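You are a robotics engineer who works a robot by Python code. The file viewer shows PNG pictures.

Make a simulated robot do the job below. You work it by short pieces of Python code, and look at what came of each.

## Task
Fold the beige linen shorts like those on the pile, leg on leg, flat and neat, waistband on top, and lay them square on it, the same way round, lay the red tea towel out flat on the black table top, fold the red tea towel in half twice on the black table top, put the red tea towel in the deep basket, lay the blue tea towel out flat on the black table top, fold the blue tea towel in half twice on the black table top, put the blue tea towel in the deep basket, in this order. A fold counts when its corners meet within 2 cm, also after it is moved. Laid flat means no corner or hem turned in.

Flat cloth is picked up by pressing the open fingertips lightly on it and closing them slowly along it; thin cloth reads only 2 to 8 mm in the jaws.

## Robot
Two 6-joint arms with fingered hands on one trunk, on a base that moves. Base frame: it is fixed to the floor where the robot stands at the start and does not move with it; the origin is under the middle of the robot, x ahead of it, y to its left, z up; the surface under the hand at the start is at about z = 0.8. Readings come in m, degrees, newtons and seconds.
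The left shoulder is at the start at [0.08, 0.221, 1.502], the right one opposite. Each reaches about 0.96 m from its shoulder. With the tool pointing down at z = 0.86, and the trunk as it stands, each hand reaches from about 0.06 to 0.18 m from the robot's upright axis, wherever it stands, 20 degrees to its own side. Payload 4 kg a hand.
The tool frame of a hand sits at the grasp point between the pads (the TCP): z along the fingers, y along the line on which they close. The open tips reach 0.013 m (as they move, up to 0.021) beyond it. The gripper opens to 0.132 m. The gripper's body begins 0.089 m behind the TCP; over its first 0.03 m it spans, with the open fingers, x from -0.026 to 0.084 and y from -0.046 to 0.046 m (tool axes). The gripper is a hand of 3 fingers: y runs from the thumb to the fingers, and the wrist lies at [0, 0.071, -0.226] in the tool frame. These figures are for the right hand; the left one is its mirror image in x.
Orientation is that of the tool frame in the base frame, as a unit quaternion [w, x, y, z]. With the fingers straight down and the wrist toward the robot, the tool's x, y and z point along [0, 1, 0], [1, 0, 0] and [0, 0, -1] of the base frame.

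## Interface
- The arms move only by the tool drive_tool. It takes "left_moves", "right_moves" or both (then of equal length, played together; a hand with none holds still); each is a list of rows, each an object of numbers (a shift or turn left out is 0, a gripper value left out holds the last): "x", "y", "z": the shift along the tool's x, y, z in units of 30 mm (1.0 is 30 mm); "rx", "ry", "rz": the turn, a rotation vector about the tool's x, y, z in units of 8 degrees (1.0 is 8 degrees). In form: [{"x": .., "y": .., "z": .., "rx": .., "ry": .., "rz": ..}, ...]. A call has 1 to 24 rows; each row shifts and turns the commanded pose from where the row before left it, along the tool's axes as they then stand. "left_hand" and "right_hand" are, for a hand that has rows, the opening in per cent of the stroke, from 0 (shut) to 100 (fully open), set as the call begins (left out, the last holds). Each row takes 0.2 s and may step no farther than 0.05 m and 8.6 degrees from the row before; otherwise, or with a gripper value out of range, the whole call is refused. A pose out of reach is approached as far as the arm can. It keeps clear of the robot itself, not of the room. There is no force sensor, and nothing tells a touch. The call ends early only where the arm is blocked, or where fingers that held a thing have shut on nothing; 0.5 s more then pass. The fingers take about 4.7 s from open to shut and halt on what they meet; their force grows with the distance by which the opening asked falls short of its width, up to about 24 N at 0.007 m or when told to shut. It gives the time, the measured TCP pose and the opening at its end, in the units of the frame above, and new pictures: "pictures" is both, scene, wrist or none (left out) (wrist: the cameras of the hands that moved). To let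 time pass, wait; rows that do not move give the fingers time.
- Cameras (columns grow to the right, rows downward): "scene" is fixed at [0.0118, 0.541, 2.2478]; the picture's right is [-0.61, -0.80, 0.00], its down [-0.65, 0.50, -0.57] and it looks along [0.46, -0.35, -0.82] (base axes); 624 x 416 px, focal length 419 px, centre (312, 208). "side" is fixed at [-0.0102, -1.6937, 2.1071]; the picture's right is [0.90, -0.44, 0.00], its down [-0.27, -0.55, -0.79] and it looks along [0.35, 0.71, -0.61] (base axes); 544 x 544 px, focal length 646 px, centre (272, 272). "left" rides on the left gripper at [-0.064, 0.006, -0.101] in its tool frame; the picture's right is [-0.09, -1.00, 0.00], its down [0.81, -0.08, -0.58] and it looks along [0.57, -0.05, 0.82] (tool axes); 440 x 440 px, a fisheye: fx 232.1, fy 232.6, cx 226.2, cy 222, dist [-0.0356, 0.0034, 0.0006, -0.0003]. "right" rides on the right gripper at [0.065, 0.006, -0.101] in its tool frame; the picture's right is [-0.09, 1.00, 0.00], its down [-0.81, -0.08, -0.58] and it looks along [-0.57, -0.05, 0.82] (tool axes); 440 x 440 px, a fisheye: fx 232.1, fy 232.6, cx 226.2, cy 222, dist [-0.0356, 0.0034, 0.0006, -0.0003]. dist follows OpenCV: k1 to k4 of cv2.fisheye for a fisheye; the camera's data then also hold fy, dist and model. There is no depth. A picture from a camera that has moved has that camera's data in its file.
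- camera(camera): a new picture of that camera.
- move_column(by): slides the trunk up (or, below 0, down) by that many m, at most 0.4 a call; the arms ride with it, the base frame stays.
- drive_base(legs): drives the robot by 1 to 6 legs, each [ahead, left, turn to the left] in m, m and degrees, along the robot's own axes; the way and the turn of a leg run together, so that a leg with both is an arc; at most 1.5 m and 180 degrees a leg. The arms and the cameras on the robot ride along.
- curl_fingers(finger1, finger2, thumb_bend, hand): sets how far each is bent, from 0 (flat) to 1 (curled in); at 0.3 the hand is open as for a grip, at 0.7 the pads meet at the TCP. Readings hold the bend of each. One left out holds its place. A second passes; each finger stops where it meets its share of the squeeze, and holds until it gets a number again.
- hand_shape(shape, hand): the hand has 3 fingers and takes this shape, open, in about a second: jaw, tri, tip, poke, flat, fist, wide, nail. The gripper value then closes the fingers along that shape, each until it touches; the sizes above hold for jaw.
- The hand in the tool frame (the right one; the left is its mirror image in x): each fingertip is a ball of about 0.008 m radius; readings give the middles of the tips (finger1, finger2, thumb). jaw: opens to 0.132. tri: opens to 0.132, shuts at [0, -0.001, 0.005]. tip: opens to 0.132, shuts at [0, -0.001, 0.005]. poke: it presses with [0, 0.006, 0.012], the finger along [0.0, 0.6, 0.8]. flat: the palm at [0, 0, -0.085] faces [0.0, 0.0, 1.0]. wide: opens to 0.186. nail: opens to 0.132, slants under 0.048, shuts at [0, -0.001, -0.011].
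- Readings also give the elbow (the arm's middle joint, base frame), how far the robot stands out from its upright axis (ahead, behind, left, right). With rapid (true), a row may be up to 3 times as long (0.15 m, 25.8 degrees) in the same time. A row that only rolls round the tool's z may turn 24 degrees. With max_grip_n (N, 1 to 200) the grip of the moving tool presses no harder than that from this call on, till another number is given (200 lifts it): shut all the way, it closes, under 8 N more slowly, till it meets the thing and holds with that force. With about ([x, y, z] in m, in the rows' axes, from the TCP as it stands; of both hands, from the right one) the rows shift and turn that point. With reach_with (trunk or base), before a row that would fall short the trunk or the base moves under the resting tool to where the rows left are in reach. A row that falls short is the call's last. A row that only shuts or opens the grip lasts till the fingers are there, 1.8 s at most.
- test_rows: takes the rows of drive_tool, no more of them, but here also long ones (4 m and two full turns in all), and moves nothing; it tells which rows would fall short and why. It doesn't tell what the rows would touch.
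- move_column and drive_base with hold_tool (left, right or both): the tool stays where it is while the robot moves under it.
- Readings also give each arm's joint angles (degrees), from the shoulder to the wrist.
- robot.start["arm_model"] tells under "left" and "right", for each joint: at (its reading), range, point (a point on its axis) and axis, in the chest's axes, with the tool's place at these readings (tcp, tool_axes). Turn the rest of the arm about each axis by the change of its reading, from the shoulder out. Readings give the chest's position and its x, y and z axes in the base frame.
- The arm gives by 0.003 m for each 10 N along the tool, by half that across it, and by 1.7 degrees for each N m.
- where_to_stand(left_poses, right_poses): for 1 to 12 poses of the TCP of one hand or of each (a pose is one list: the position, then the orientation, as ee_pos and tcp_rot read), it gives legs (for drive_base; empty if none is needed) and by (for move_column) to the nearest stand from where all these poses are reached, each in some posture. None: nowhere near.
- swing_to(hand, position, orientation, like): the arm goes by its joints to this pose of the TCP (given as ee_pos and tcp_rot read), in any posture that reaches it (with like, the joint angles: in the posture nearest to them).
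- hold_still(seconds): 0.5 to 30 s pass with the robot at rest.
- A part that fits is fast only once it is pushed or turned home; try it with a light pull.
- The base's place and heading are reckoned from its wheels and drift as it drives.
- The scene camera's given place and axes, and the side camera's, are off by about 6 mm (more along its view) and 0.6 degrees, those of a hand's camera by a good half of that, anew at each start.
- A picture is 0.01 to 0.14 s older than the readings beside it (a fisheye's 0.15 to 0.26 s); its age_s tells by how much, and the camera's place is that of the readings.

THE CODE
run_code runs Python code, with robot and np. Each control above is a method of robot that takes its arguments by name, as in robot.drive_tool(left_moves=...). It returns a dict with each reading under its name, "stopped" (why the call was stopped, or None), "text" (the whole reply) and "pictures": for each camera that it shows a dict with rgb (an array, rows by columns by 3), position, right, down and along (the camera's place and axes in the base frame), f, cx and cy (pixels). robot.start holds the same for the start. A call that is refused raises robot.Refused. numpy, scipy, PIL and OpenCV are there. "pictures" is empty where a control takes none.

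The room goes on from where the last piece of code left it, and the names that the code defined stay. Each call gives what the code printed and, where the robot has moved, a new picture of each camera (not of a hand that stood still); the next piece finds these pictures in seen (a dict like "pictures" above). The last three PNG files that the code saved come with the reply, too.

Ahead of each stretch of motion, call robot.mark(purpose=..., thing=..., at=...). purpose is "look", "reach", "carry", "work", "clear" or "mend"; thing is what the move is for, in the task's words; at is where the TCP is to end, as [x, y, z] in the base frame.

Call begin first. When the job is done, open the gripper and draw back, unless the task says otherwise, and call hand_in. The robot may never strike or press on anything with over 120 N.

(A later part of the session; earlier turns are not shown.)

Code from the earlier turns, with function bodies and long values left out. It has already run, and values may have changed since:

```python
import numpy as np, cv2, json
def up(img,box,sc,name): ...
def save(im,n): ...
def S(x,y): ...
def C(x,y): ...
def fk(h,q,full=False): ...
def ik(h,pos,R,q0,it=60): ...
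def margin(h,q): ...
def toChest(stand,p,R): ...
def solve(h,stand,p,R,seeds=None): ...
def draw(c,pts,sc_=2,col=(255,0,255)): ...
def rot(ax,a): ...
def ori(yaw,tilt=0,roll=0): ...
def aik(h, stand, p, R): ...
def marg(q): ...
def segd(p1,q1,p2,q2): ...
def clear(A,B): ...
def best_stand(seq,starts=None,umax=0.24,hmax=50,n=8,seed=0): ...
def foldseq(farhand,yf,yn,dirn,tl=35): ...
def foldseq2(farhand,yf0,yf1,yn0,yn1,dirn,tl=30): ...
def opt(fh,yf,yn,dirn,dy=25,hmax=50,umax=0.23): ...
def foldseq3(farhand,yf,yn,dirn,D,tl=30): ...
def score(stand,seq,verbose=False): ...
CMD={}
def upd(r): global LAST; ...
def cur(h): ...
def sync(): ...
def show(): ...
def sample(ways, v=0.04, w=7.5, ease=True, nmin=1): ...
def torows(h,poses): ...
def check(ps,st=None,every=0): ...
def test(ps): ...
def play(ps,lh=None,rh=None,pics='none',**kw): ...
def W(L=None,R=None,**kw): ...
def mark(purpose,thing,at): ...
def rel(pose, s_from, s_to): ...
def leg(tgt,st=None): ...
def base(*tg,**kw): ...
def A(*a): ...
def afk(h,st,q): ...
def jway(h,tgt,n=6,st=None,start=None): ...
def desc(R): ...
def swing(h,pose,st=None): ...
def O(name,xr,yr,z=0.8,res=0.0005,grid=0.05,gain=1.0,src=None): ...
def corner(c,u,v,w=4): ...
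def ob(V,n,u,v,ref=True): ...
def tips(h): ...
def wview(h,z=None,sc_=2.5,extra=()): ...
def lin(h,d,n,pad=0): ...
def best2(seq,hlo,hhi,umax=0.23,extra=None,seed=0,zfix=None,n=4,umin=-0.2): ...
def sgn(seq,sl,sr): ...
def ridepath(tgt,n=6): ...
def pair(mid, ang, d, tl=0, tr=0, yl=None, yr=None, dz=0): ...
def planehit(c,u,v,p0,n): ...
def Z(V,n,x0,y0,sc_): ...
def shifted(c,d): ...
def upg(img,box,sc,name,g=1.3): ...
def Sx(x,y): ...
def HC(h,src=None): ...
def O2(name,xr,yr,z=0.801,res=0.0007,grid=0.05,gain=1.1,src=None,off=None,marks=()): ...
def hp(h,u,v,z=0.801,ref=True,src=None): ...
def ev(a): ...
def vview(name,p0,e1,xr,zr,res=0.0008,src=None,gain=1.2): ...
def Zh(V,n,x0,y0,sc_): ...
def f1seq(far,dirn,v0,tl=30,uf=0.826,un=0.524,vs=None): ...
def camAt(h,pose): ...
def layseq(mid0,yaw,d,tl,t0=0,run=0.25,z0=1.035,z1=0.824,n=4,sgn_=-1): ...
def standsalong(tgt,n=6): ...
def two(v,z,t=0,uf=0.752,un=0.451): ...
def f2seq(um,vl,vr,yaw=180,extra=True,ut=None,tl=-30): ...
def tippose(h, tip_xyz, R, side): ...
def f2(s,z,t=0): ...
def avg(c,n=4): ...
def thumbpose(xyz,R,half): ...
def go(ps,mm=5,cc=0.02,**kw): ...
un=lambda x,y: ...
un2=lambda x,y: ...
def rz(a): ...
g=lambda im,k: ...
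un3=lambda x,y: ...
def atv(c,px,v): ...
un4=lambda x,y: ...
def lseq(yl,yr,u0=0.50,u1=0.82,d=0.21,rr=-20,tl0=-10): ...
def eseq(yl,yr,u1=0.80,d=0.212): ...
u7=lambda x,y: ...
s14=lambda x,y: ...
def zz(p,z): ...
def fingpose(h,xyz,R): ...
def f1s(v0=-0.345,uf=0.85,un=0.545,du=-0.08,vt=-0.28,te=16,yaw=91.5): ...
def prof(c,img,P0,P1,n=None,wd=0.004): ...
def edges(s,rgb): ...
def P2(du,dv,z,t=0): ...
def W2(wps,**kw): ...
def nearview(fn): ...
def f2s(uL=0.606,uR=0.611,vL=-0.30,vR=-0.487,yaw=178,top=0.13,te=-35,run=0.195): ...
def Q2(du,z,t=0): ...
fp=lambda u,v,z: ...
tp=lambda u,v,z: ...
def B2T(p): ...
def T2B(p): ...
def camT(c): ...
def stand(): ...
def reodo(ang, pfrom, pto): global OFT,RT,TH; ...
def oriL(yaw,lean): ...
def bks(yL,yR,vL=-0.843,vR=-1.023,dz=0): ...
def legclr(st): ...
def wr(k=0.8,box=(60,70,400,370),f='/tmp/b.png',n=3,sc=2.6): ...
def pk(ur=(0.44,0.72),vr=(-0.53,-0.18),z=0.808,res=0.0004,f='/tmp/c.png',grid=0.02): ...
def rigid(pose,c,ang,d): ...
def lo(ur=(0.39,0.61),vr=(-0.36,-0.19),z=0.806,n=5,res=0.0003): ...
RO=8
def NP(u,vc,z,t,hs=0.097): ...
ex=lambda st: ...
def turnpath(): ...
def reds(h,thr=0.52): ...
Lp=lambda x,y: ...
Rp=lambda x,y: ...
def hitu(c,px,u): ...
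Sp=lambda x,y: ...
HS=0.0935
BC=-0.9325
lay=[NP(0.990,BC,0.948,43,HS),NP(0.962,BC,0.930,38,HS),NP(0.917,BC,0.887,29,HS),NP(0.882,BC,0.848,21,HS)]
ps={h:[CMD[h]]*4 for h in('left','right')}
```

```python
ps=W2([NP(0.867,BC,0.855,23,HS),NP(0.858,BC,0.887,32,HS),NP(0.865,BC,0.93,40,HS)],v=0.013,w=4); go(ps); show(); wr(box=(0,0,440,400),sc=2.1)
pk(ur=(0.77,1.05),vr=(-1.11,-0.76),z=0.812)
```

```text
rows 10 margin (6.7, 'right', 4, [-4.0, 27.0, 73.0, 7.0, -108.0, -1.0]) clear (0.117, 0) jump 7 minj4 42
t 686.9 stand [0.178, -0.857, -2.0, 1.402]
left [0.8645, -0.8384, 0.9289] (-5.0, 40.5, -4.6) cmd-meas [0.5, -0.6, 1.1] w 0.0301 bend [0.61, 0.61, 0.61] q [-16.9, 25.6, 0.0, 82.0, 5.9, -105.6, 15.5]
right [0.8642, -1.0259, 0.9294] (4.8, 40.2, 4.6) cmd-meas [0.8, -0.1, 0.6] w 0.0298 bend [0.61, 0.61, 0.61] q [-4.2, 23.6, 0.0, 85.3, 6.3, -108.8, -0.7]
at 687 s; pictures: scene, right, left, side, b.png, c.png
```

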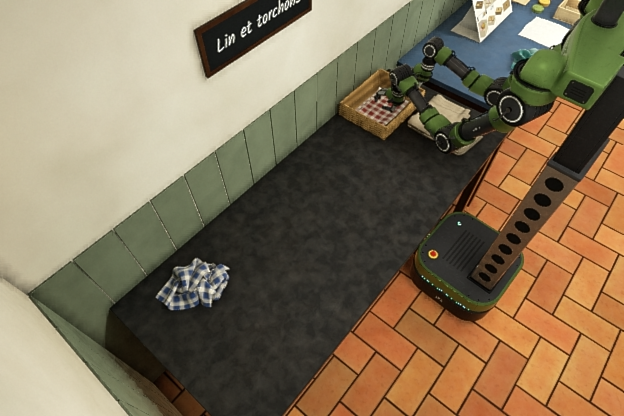

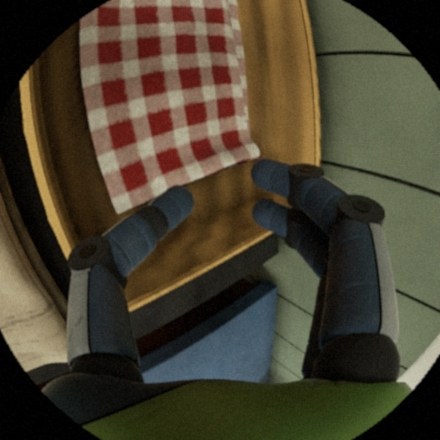

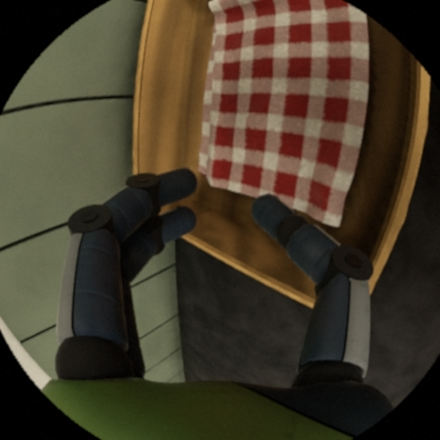

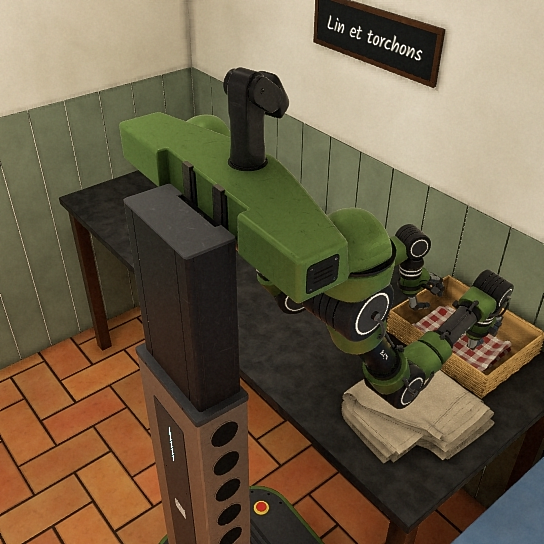

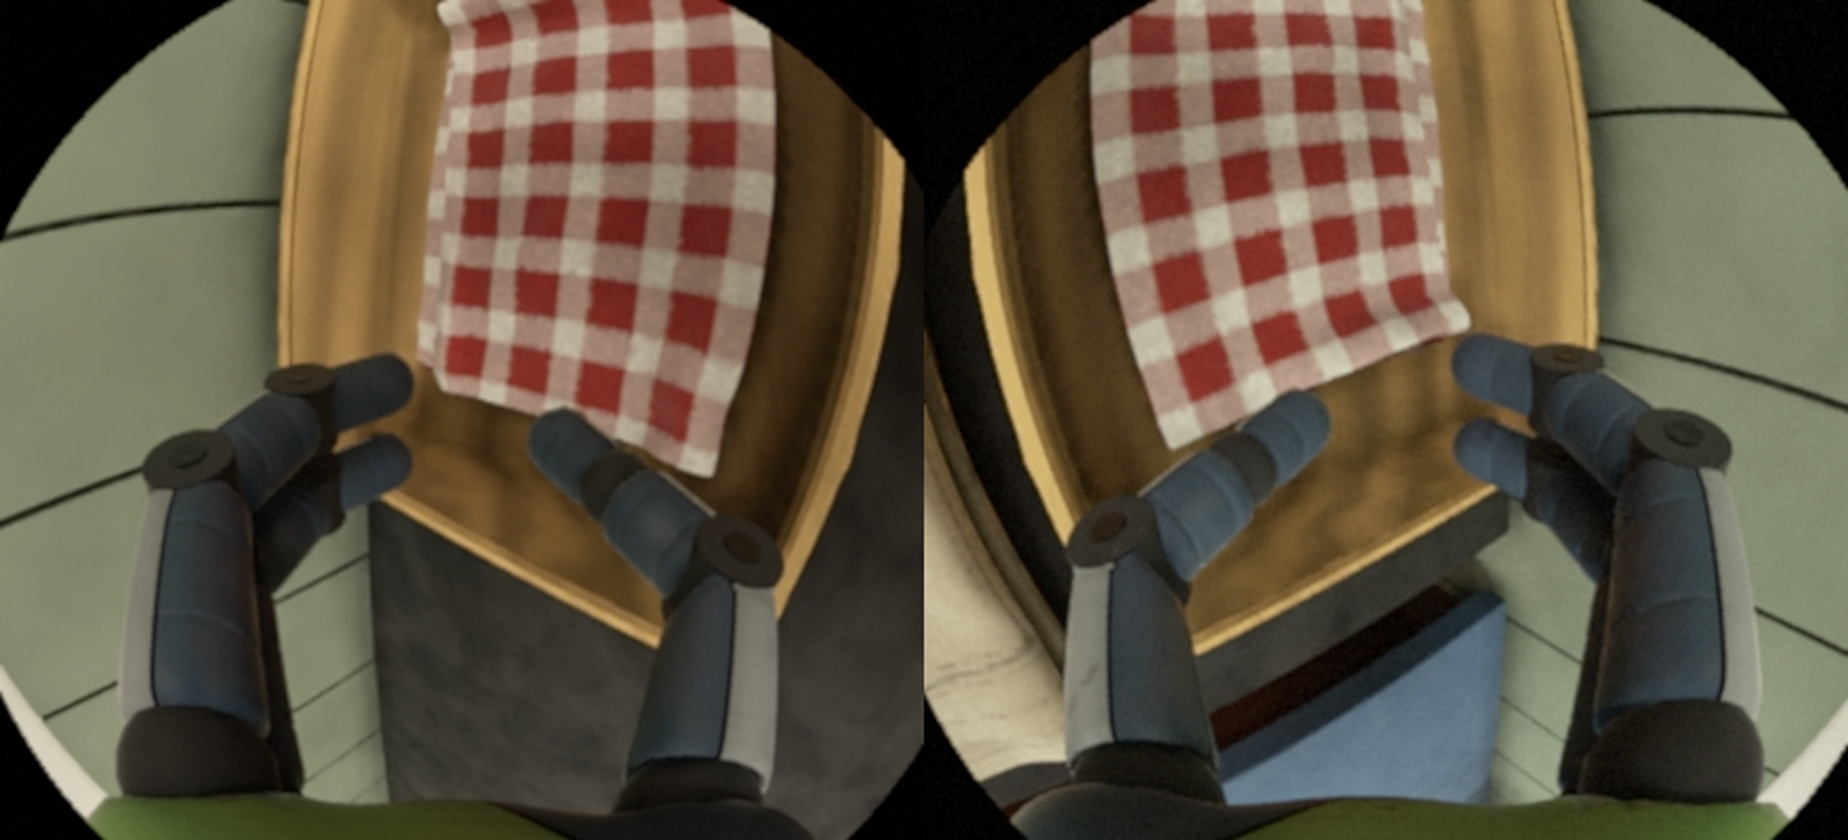

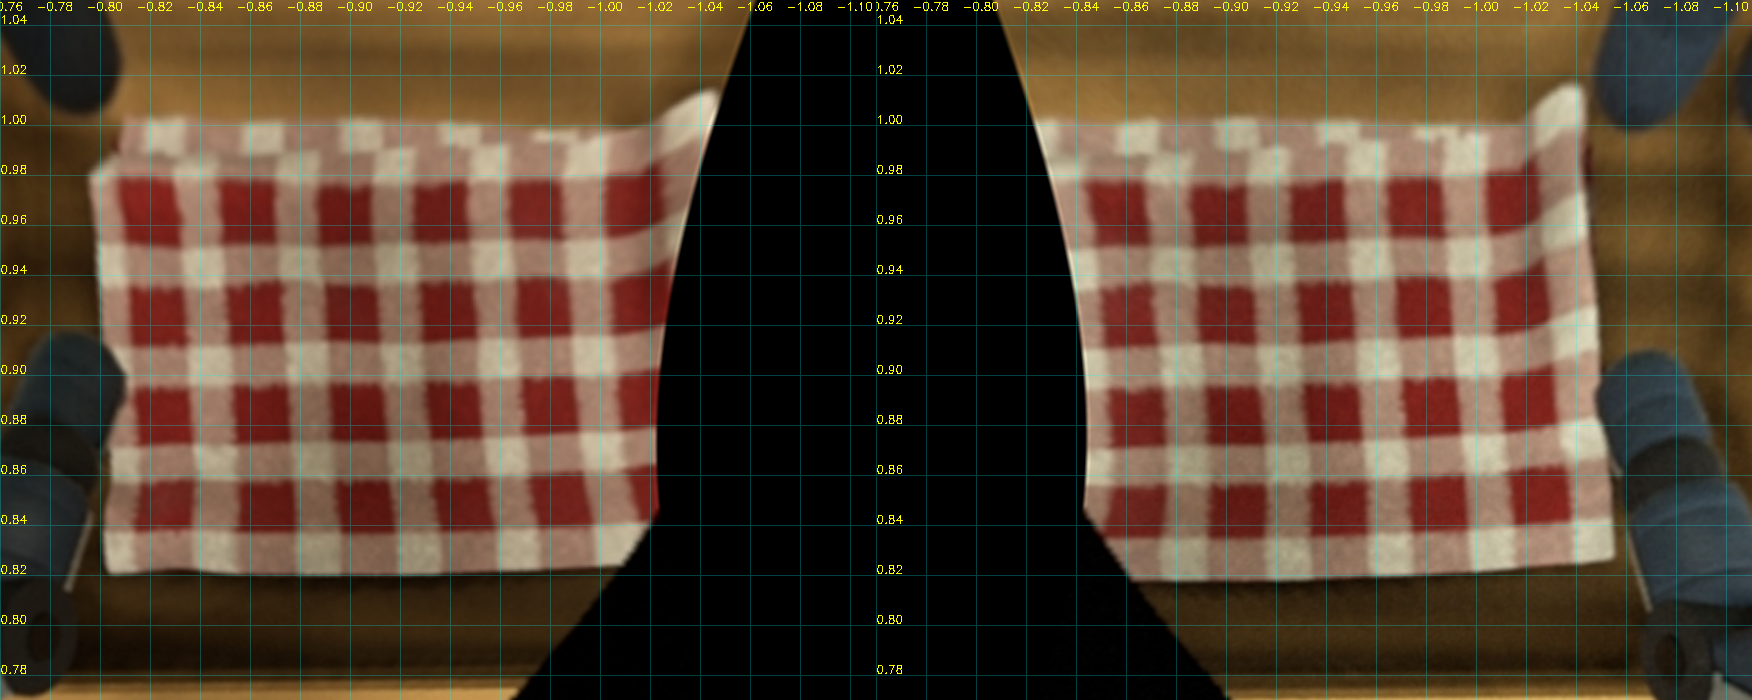

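```python
avg('left',10); avg('side',8); avg('right',6)
up(g(seen['left']['rgb'],0.7),(185,110,265,200),11,'/tmp/a.png')
up(g(seen['side']['rgb'],0.8),(405,295,525,385),9,'/tmp/b.png')
up(g(seen['right']['rgb'],0.7),(195,0,285,175),6,'/tmp/c.png')
```

```text
at 687 s; pictures: a.png, b.png, c.png
```

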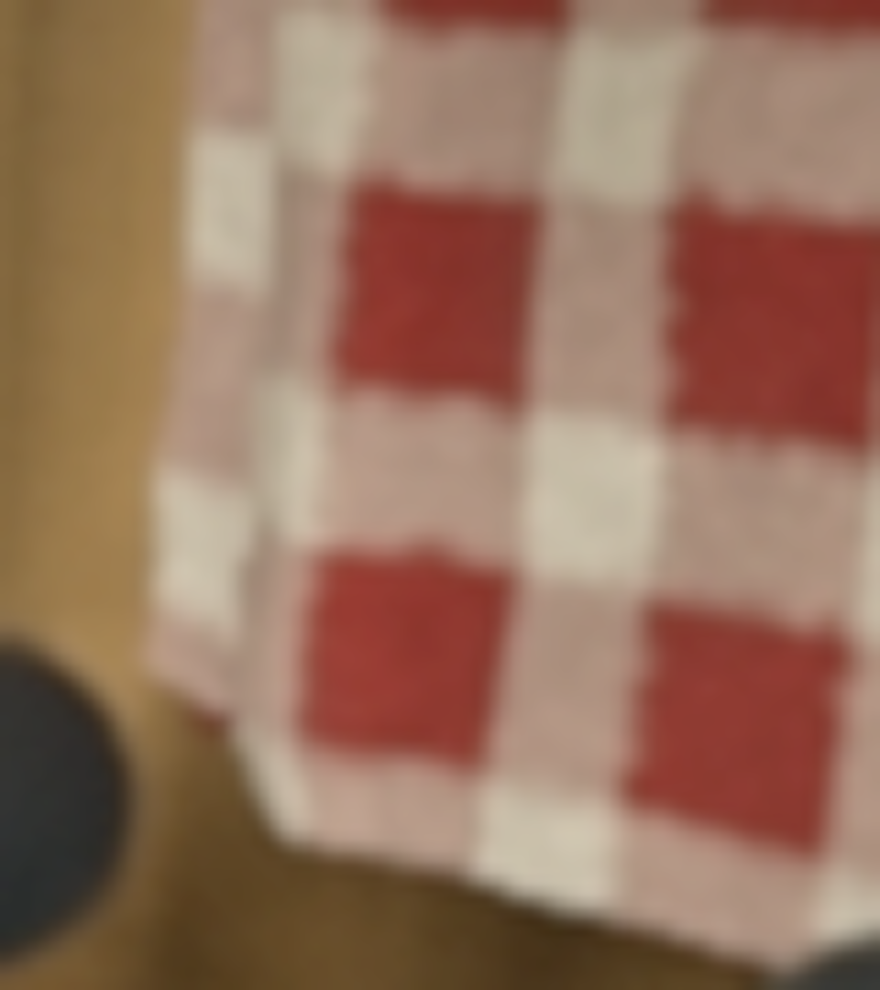

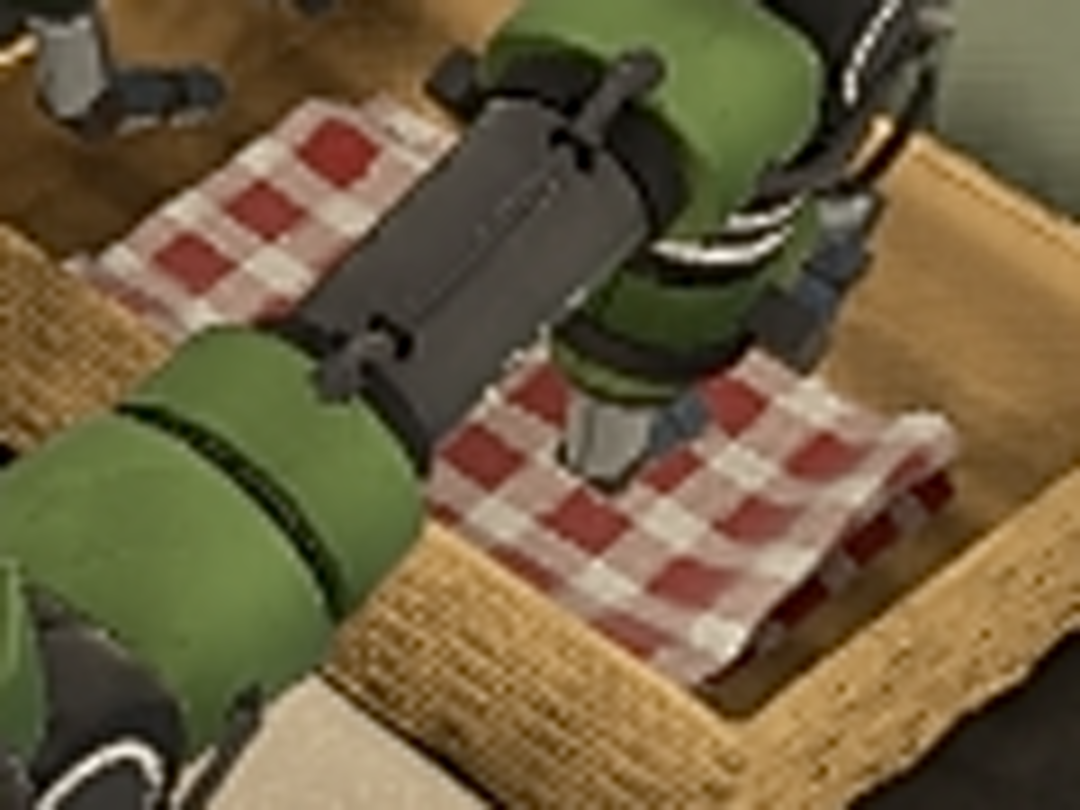

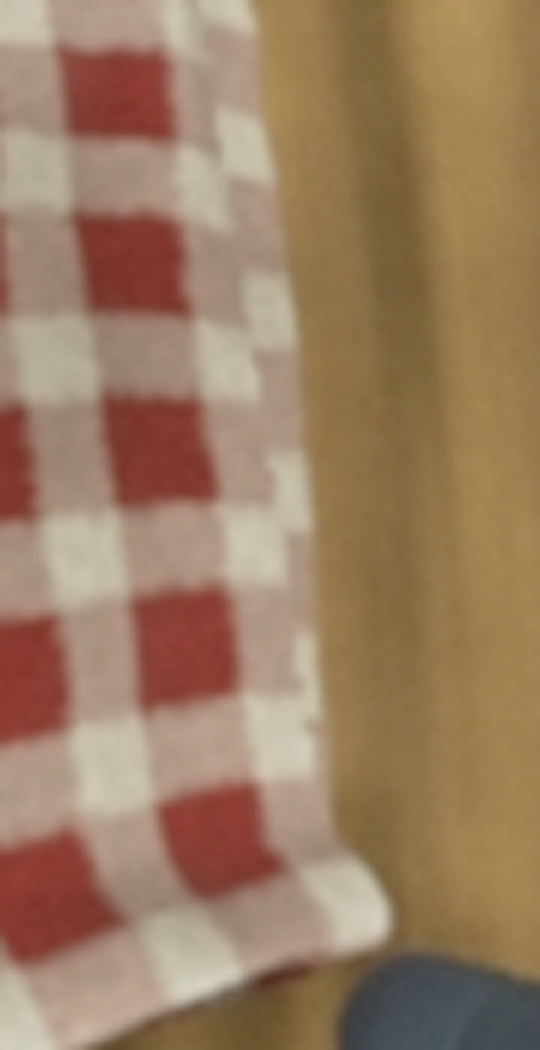

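```python
Lprev=dict(HC('left')); 
mark('look','red tea towel: its corners in the basket',(0.95,-0.838,0.875))
ps=W(L=[(A(0.90,-0.84,0.925),oriL(40,30)),(A(0.95,-0.842,0.885),oriL(88,15))],v=0.03,w=7.5); go(ps); show()
avg('left',8); ia=O2('left',(0.90,1.03),(-0.89,-0.76),z=0.812,res=0.00016,grid=0.01); save(g(ia,0.7),'/tmp/a.png'); up(g(seen['left']['rgb'],0.7),(100,40,340,240),5,'/tmp/b.png'); print(HC('left')['position'])
```

```text
rows 14 margin (10.3, 'left', 0, [-16.0, 26.0, 81.0, 8.0, -105.0, 18.0]) clear (0.108, 4) jump 7 minj4 35
t 690.5 stand [0.178, -0.857, -2.0, 1.402]
left [0.9502, -0.8407, 0.8842] (87.9, 0.7, -15.1) cmd-meas [-0.2, -1.3, 0.8] w 0.0301 bend [0.61, 0.61, 0.61] q [-10.3, 47.3, 0.0, 37.2, 39.5, -67.5, 84.6]
right [0.8641, -1.0257, 0.9295] (4.9, 40.1, 4.6) cmd-meas [0.9, -0.3, 0.5] w 0.0298 bend [0.61, 0.61, 0.61] q [-4.2, 23.5, 0.0, 85.4, 6.3, -108.9, -0.6]
[ 0.98600433 -0.83796172  0.99862394]
at 691 s; pictures: scene, left, side, a.png, b.png
```

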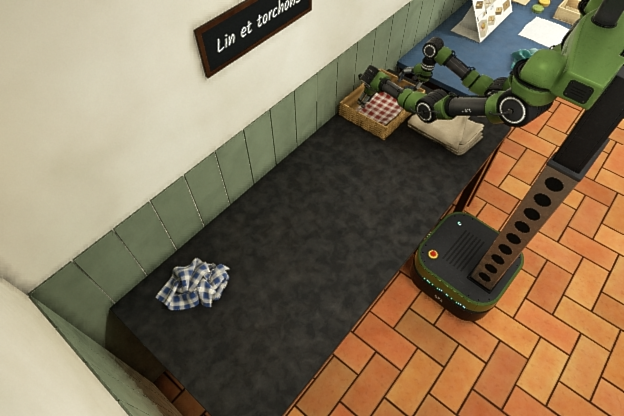

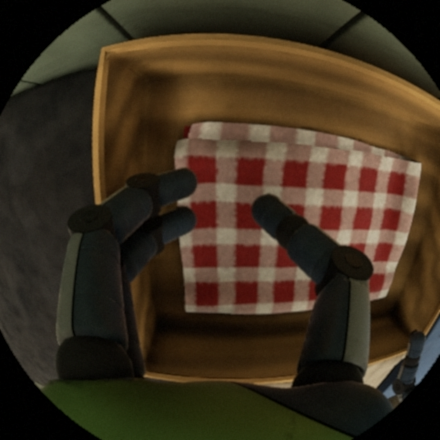

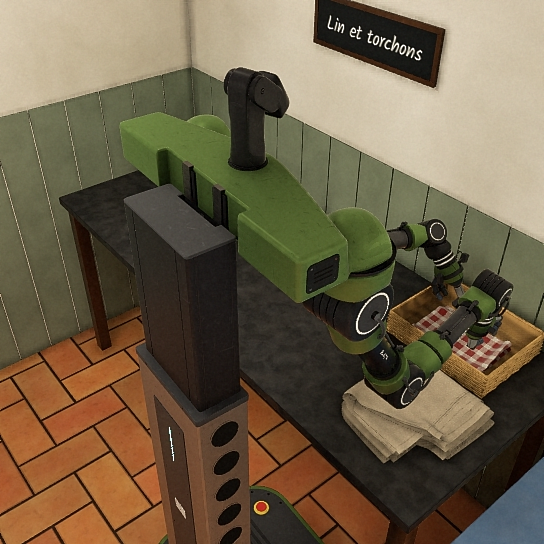

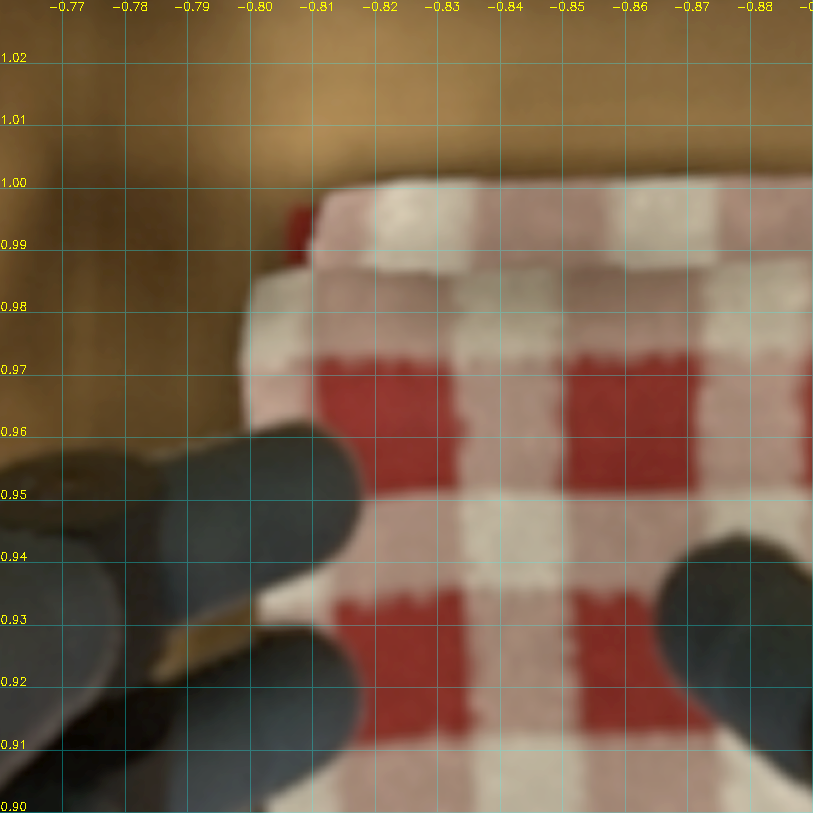

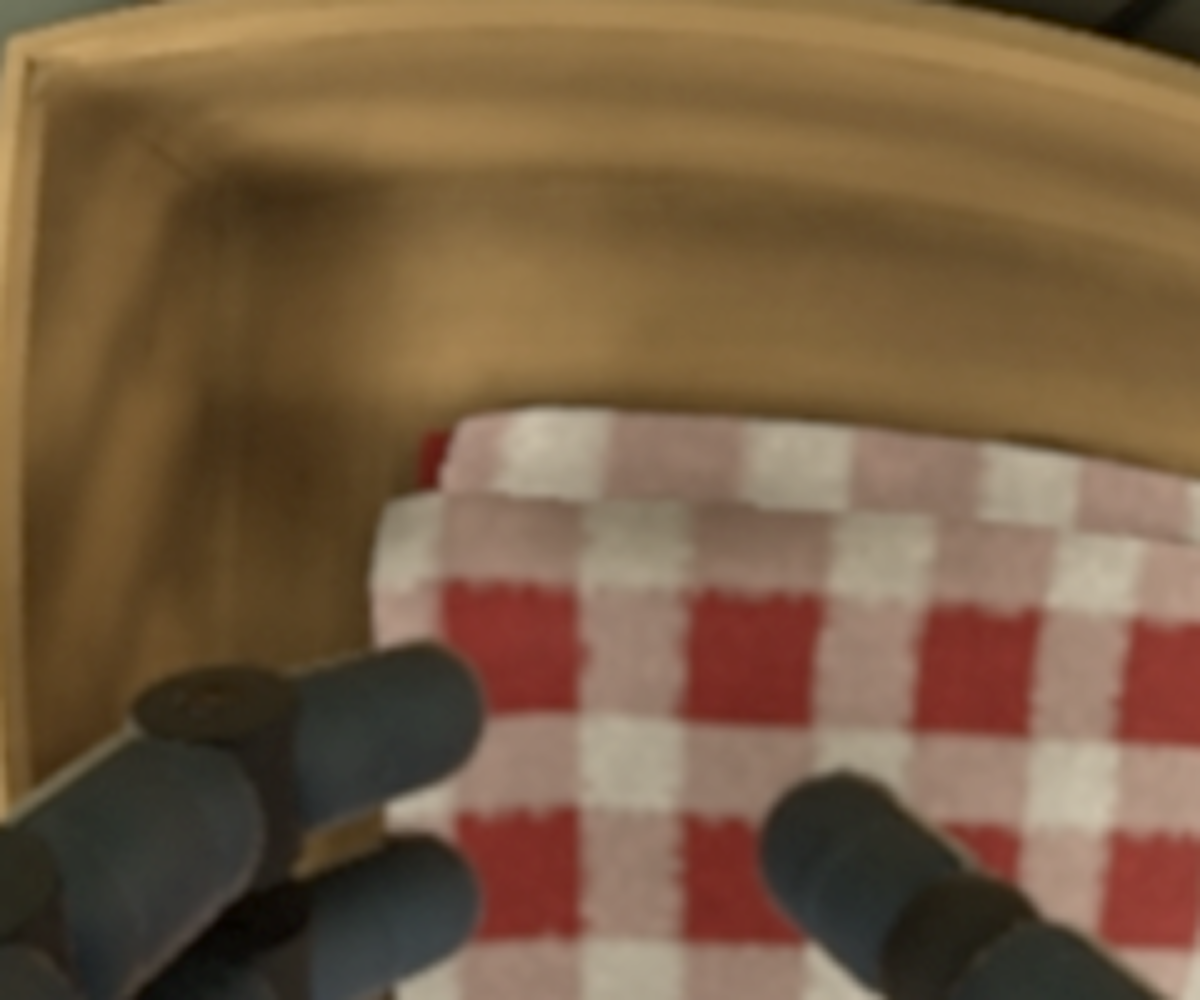

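```python
def handpts(p,R,h,half=0.02):
    sx=-1 if h=='left' else 1
    k=0.046+max(0,half-0.01)*0.55
    P_=[(x,y,z) for x in(-0.024,0.024) for y in(k,) for z in(-0.04,-0.06,-0.08)]+[(x,-k,z) for x in(-0.012,0.012) for z in(-0.04,-0.06,-0.08)]
    P_+=[(sx*x,y,z) for x,y in((-0.026,0.046),(-0.026,-0.046),(0.03,0.046),(0.03,-0.046),(0.084,0.025),(0.084,-0.02)) for z in(-0.089,-0.119)]
    return np.array([p+R@A(*q) for q in P_])
def bclr(p,R,h,half=0.02):
    q=handpts(p,R,h,half); low=q[q[:,2]<0.892]
    return dict(wall=round(1.055-q[:,0].max(),3),far=round(1.032-low[:,0].max(),3),near=round(low[:,0].min()-0.781,3),left=round(-0.772-low[:,1].max(),3),right=round(low[:,1].min()+1.092,3))
for yaw in(145,152,158):
  for roll in(0,-5):
    po=(A(0.942,-0.83,0.823),ori(yaw,0,roll)); q=aik('left',stand(),*po)[0]; print(yaw,roll,q.round(0),bclr(*po,'left',0.03))
```

```text
145 0 [-12.  54.  11.  25. -33. 142.] {'wall': np.float64(0.048), 'far': np.float64(0.036), 'near': np.float64(0.101), 'left': np.float64(0.006), 'right': np.float64(0.219)}
145 -5 [-13.  53.  14.  18. -30. 146.] {'wall': np.float64(0.053), 'far': np.float64(0.038), 'near': np.float64(0.098), 'left': np.float64(0.009), 'right': np.float64(0.215)}
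152 0 [-13.  54.  12.  17. -30. 154.] {'wall': np.float64(0.056), 'far': np.float64(0.034), 'near': np.float64(0.099), 'left': np.float64(0.01), 'right': np.float64(0.225)}
152 -5 [-14.  53.  15.   8. -28. 161.] {'wall': np.float64(0.059), 'far': np.float64(0.036), 'near': np.float64(0.097), 'left': np.float64(0.013), 'right': np.float64(0.22)}
158 0 [-13.  54.  13.   9. -29. 167.] {'wall': np.float64(0.056), 'far': np.float64(0.033), 'near': np.float64(0.099), 'left': np.float64(0.014), 'right': np.float64(0.23)}
158 -5 [-15.  53.  14.  -1. -28. 174.] {'wall': np.float64(0.057), 'far': np.float64(0.034), 'near': np.float64(0.097), 'left': np.float64(0.018), 'right': np.float64(0.225)}
at 691 s; pictures: none, as the robot has not moved
```

```python
mark('mend','red tea towel: smooth the top layer in the basket',(0.942,-0.832,0.823))
Rs_=ori(148,0,-3)
ps=W2([((A(0.945,-0.838,0.905),oriL(120,8)),(A(0.84,-1.04,0.99),ori(0,55,RO))),((A(0.938,-0.833,0.912),Rs_),(A(0.80,-1.05,1.03),ori(0,68,RO)))],v=0.03,w=7)
go(ps,lh=20)
st=stand(); print(check({h:[(CMD[h][0]-A(0,0,0.06),CMD[h][1])] for h in('left','right')},st=(st[0],st[1],st[2],st[3]-0.06),every=1))
print(aik('left',(st[0],st[1],st[2],st[3]-0.06),A(0.945,-0.833,0.82),Rs_)[0])
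upd(robot.move_column(by=-0.06)); sync(); show()
avg('left',6); ia=O2('left',(0.81,1.03),(-0.92,-0.76),z=0.812,res=0.00025,grid=0.01); save(g(ia,0.7),'/tmp/a.png'); up(g(seen['left']['rgb'],0.7),(40,60,400,330),3.5,'/tmp/b.png'); print(HC('left')['position'])
```

```text
rows 11 margin (7.6, 'right', 0, [-4.0, 22.0, 87.0, 6.0, -107.0, -1.0]) clear (0.119, 0) jump 9 minj4 37
0 {'left': [-13.0, 42.0, 51.0, 10.0, -55.0, 159.0], 'right': [-2.0, 2.0, 119.0, 6.0, -94.0, -5.0]} 0.166
rows 1 margin (12.6, 'left', 0, [-13.0, 42.0, 51.0, 10.0, -55.0, 159.0]) clear (0.166, 0) jump 0 minj4 51
(12.6, 0.166, 0)
[-13.28784609  45.32253713  40.15355615  11.41904205 -47.04382521
 157.32444755]
t 694.5 stand [0.178, -0.857, -2.0, 1.343]
left [0.9379, -0.832, 0.8522] (148.1, -0.1, -3.2) cmd-meas [0.0, 0.0, 0.0] w 0.0266 bend [0.62, 0.62, 0.62] q [-13.8, 42.3, 0.0, 52.1, 9.8, -55.0, 159.8]
right [0.7993, -1.0501, 0.9702] (7.2, 68.2, 1.2) cmd-meas [0.0, 0.0, 0.0] w 0.0298 bend [0.61, 0.61, 0.61] q [-1.2, 2.5, 0.0, 119.9, 6.5, -94.5, -5.0]
[ 0.96483382 -0.77996142  0.95694386]
at 695 s; pictures: scene, right, left, side, a.png, b.png
```

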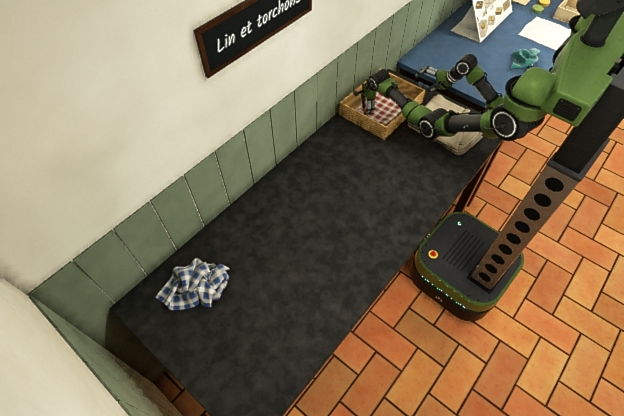

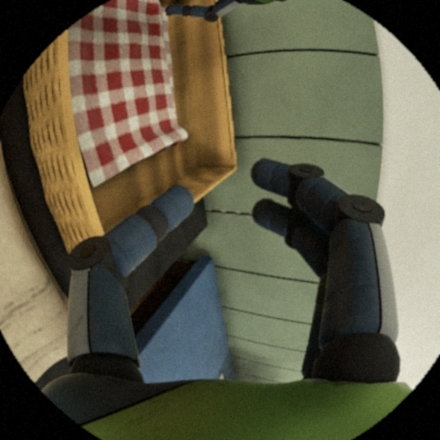

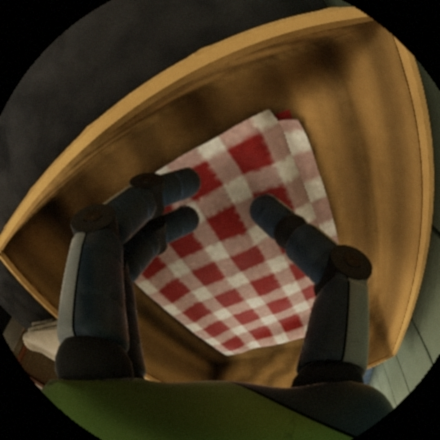

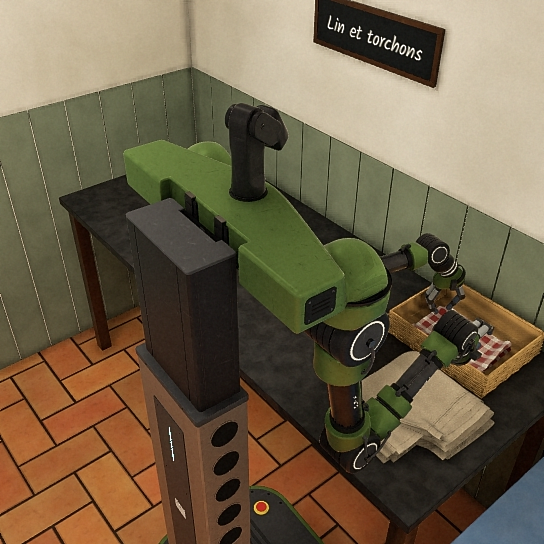

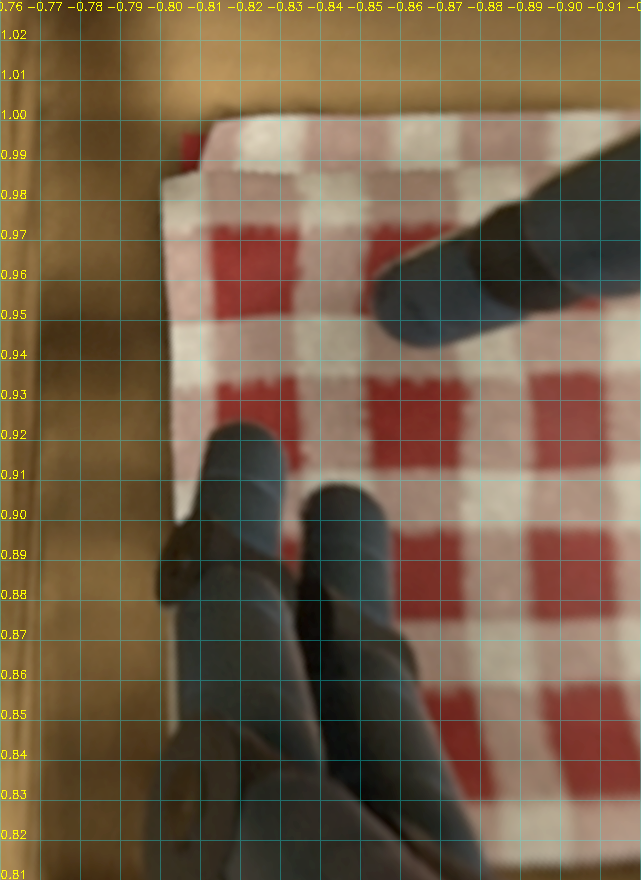

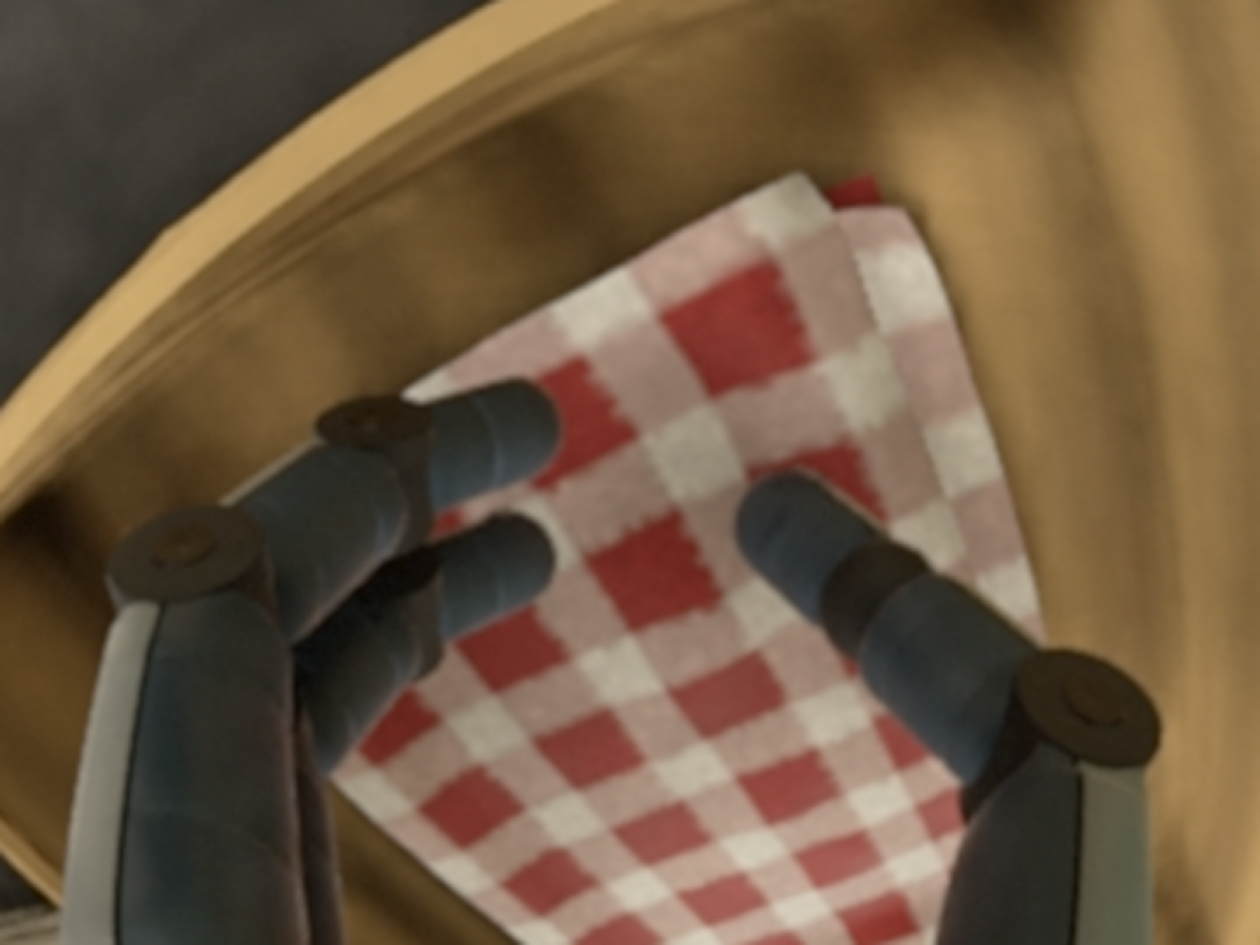

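```python
Rs_=ori(148,0.5,0)
ps=W(L=[(A(0.938,-0.836,0.826),Rs_)],v=0.008); go(ps); show(); print(tips('left').round(4))
```

```text
rows 5 margin (12.8, 'left', 0, [-13.0, 42.0, 50.0, 10.0, -54.0, 159.0]) clear (0.167, 0) jump 3 minj4 42
t 696.0 stand [0.178, -0.857, -2.0, 1.343]
left [0.9381, -0.8364, 0.8262] (148.0, 0.7, -0.0) cmd-meas [-0.1, 0.4, -0.2] w 0.0266 bend [0.62, 0.62, 0.62] q [-13.2, 45.0, 0.0, 42.9, 13.9, -50.6, 157.8]
right [0.7992, -1.0502, 0.9697] (7.3, 68.2, 1.2) cmd-meas [0.1, 0.1, 0.5] w 0.0298 bend [0.61, 0.61, 0.61] q [-1.2, 2.5, 0.0, 119.8, 6.5, -94.5, -5.0]
[[ 0.9267 -0.8155  0.8221]
 [ 0.9139 -0.8352  0.821 ]
 [ 0.9568 -0.8479  0.8221]]
at 696 s; pictures: scene, left, side
```

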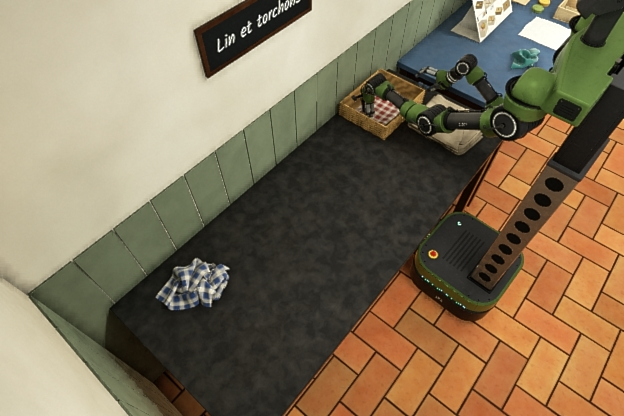

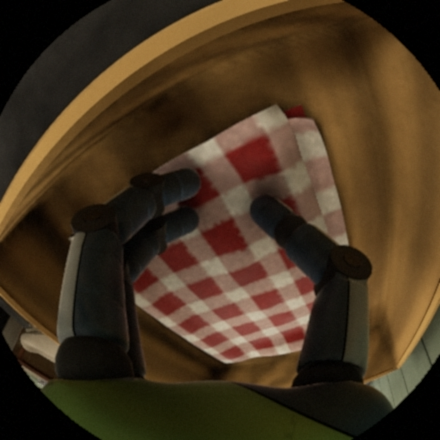

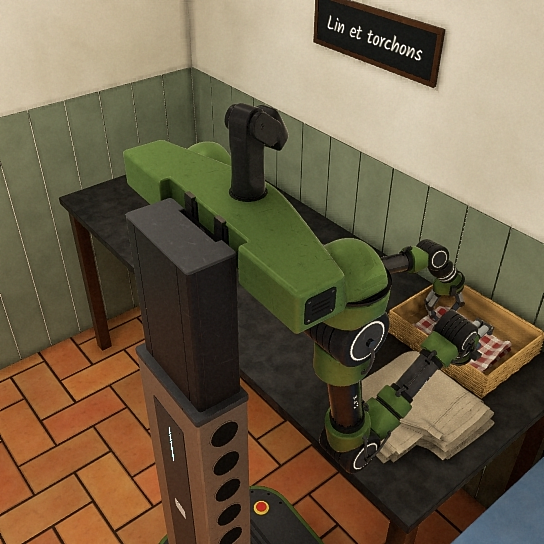

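```python
def lo2(): 
    avg('left',5); return g(O2('left',(0.81,1.03),(-0.92,-0.76),z=0.812,res=0.00025,grid=0.01),0.7)
ps=W(L=[(A(0.938,-0.836,0.8232),Rs_)],v=0.003); go(ps); show(); print(tips('left').round(4)); ia=lo2()
```

```text
rows 1 margin (14.9, 'left', 0, [-13.0, 45.0, 42.0, 14.0, -49.0, 157.0]) clear (0.17, 0) jump 0 minj4 42
t 696.5 stand [0.178, -0.857, -2.0, 1.343]
left [0.9375, -0.8359, 0.8235] (148.1, 0.6, 0.1) cmd-meas [0.5, -0.1, -0.3] w 0.0266 bend [0.62, 0.62, 0.62] q [-13.1, 45.0, 0.0, 42.6, 14.0, -50.1, 157.7]
right [0.7992, -1.0502, 0.9697] (7.3, 68.2, 1.2) cmd-meas [0.1, 0.1, 0.5] w 0.0298 bend [0.61, 0.61, 0.61] q [-1.2, 2.5, 0.0, 119.8, 6.5, -94.5, -5.0]
[[ 0.9262 -0.815   0.8194]
 [ 0.9134 -0.8348  0.8184]
 [ 0.9563 -0.8475  0.8195]]
at 696 s; pictures: scene, side
```

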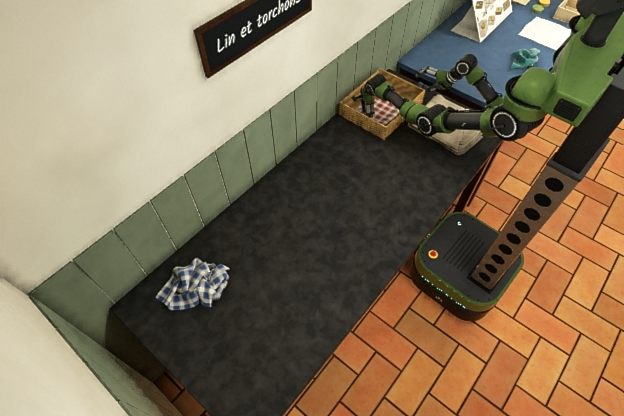

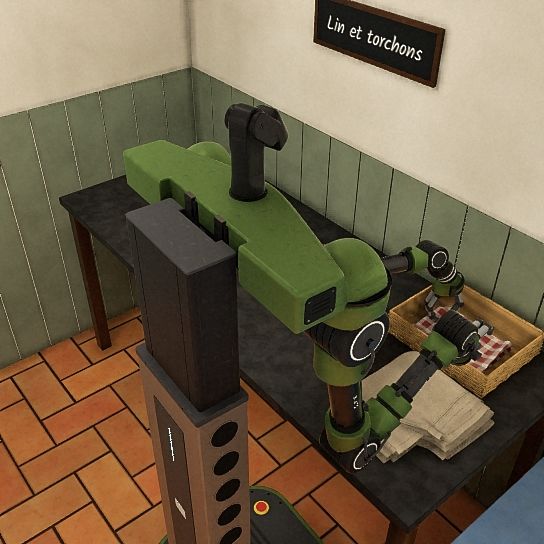

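```python
ps=W(L=[(A(0.938,-0.836,0.8207),Rs_)],v=0.003); go(ps); show(); print(tips('left').round(4)); ia=lo2(); save(ia,'/tmp/a.png')
```

```text
rows 1 margin (15.1, 'left', 0, [-13.0, 45.0, 41.0, 14.0, -49.0, 157.0]) clear (0.17, 0) jump 0 minj4 41
t 696.9 stand [0.178, -0.856, -2.0, 1.343]
left [0.9378, -0.8361, 0.8225] (148.1, 0.6, 0.0) cmd-meas [0.2, 0.1, -1.8] w 0.0266 bend [0.62, 0.62, 0.62] q [-13.2, 45.2, 0.0, 41.9, 14.0, -49.7, 157.6]
right [0.7989, -1.0502, 0.9699] (7.3, 68.2, 1.2) cmd-meas [0.4, 0.0, 0.3] w 0.0298 bend [0.61, 0.61, 0.61] q [-1.2, 2.5, 0.0, 119.8, 6.5, -94.5, -5.0]
[[ 0.9265 -0.8153  0.8184]
 [ 0.9137 -0.835   0.8173]
 [ 0.9571 -0.8485  0.8183]]
at 697 s; pictures: scene, side, a.png
```

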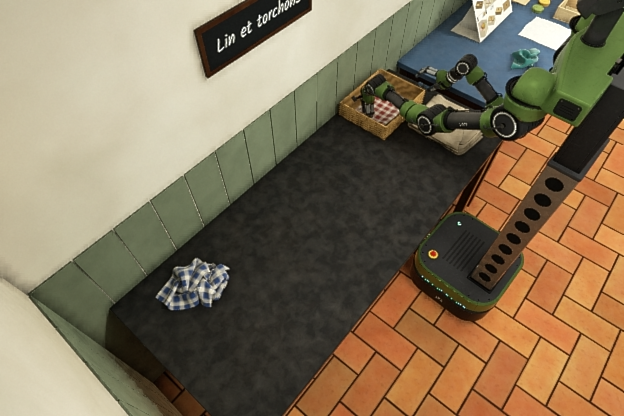

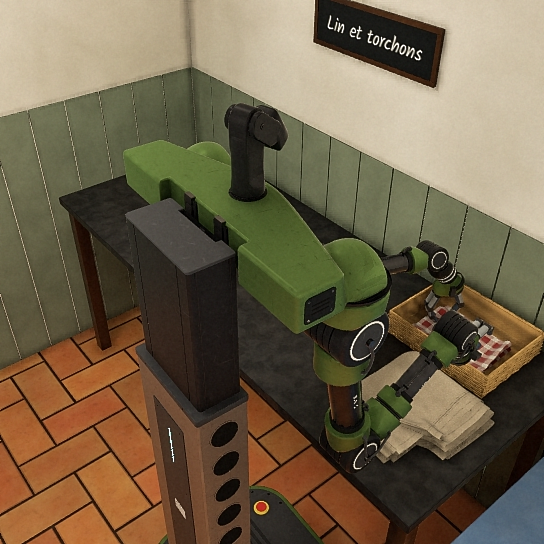

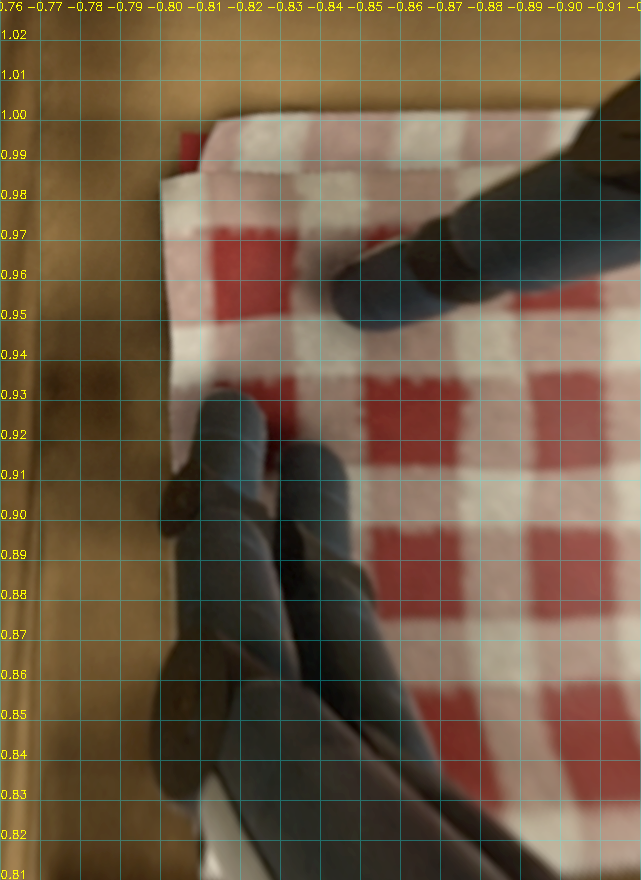

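```python
ps=W(L=[(A(0.946,-0.843,0.821),Rs_)],v=0.004); go(ps); show(); ib=lo2(); save(np.hstack([ia,ib]),'/tmp/a.png')
```

```text
rows 5 margin (15.1, 'left', 0, [-13.0, 45.0, 40.0, 14.0, -49.0, 157.0]) clear (0.169, 4) jump 2 minj4 35
t 698.5 stand [0.178, -0.856, -2.0, 1.343]
left [0.9461, -0.8424, 0.8226] (148.0, 0.8, -0.1) cmd-meas [-0.1, -0.6, -1.6] w 0.0269 bend [0.62, 0.62, 0.62] q [-13.5, 48.6, 0.0, 35.5, 14.2, -46.8, 157.2]
right [0.799, -1.0501, 0.9698] (7.3, 68.2, 1.2) cmd-meas [0.3, -0.0, 0.4] w 0.0298 bend [0.61, 0.61, 0.61] q [-1.2, 2.5, 0.0, 119.7, 6.5, -94.4, -5.0]
at 699 s; pictures: scene, left, side, a.png
```

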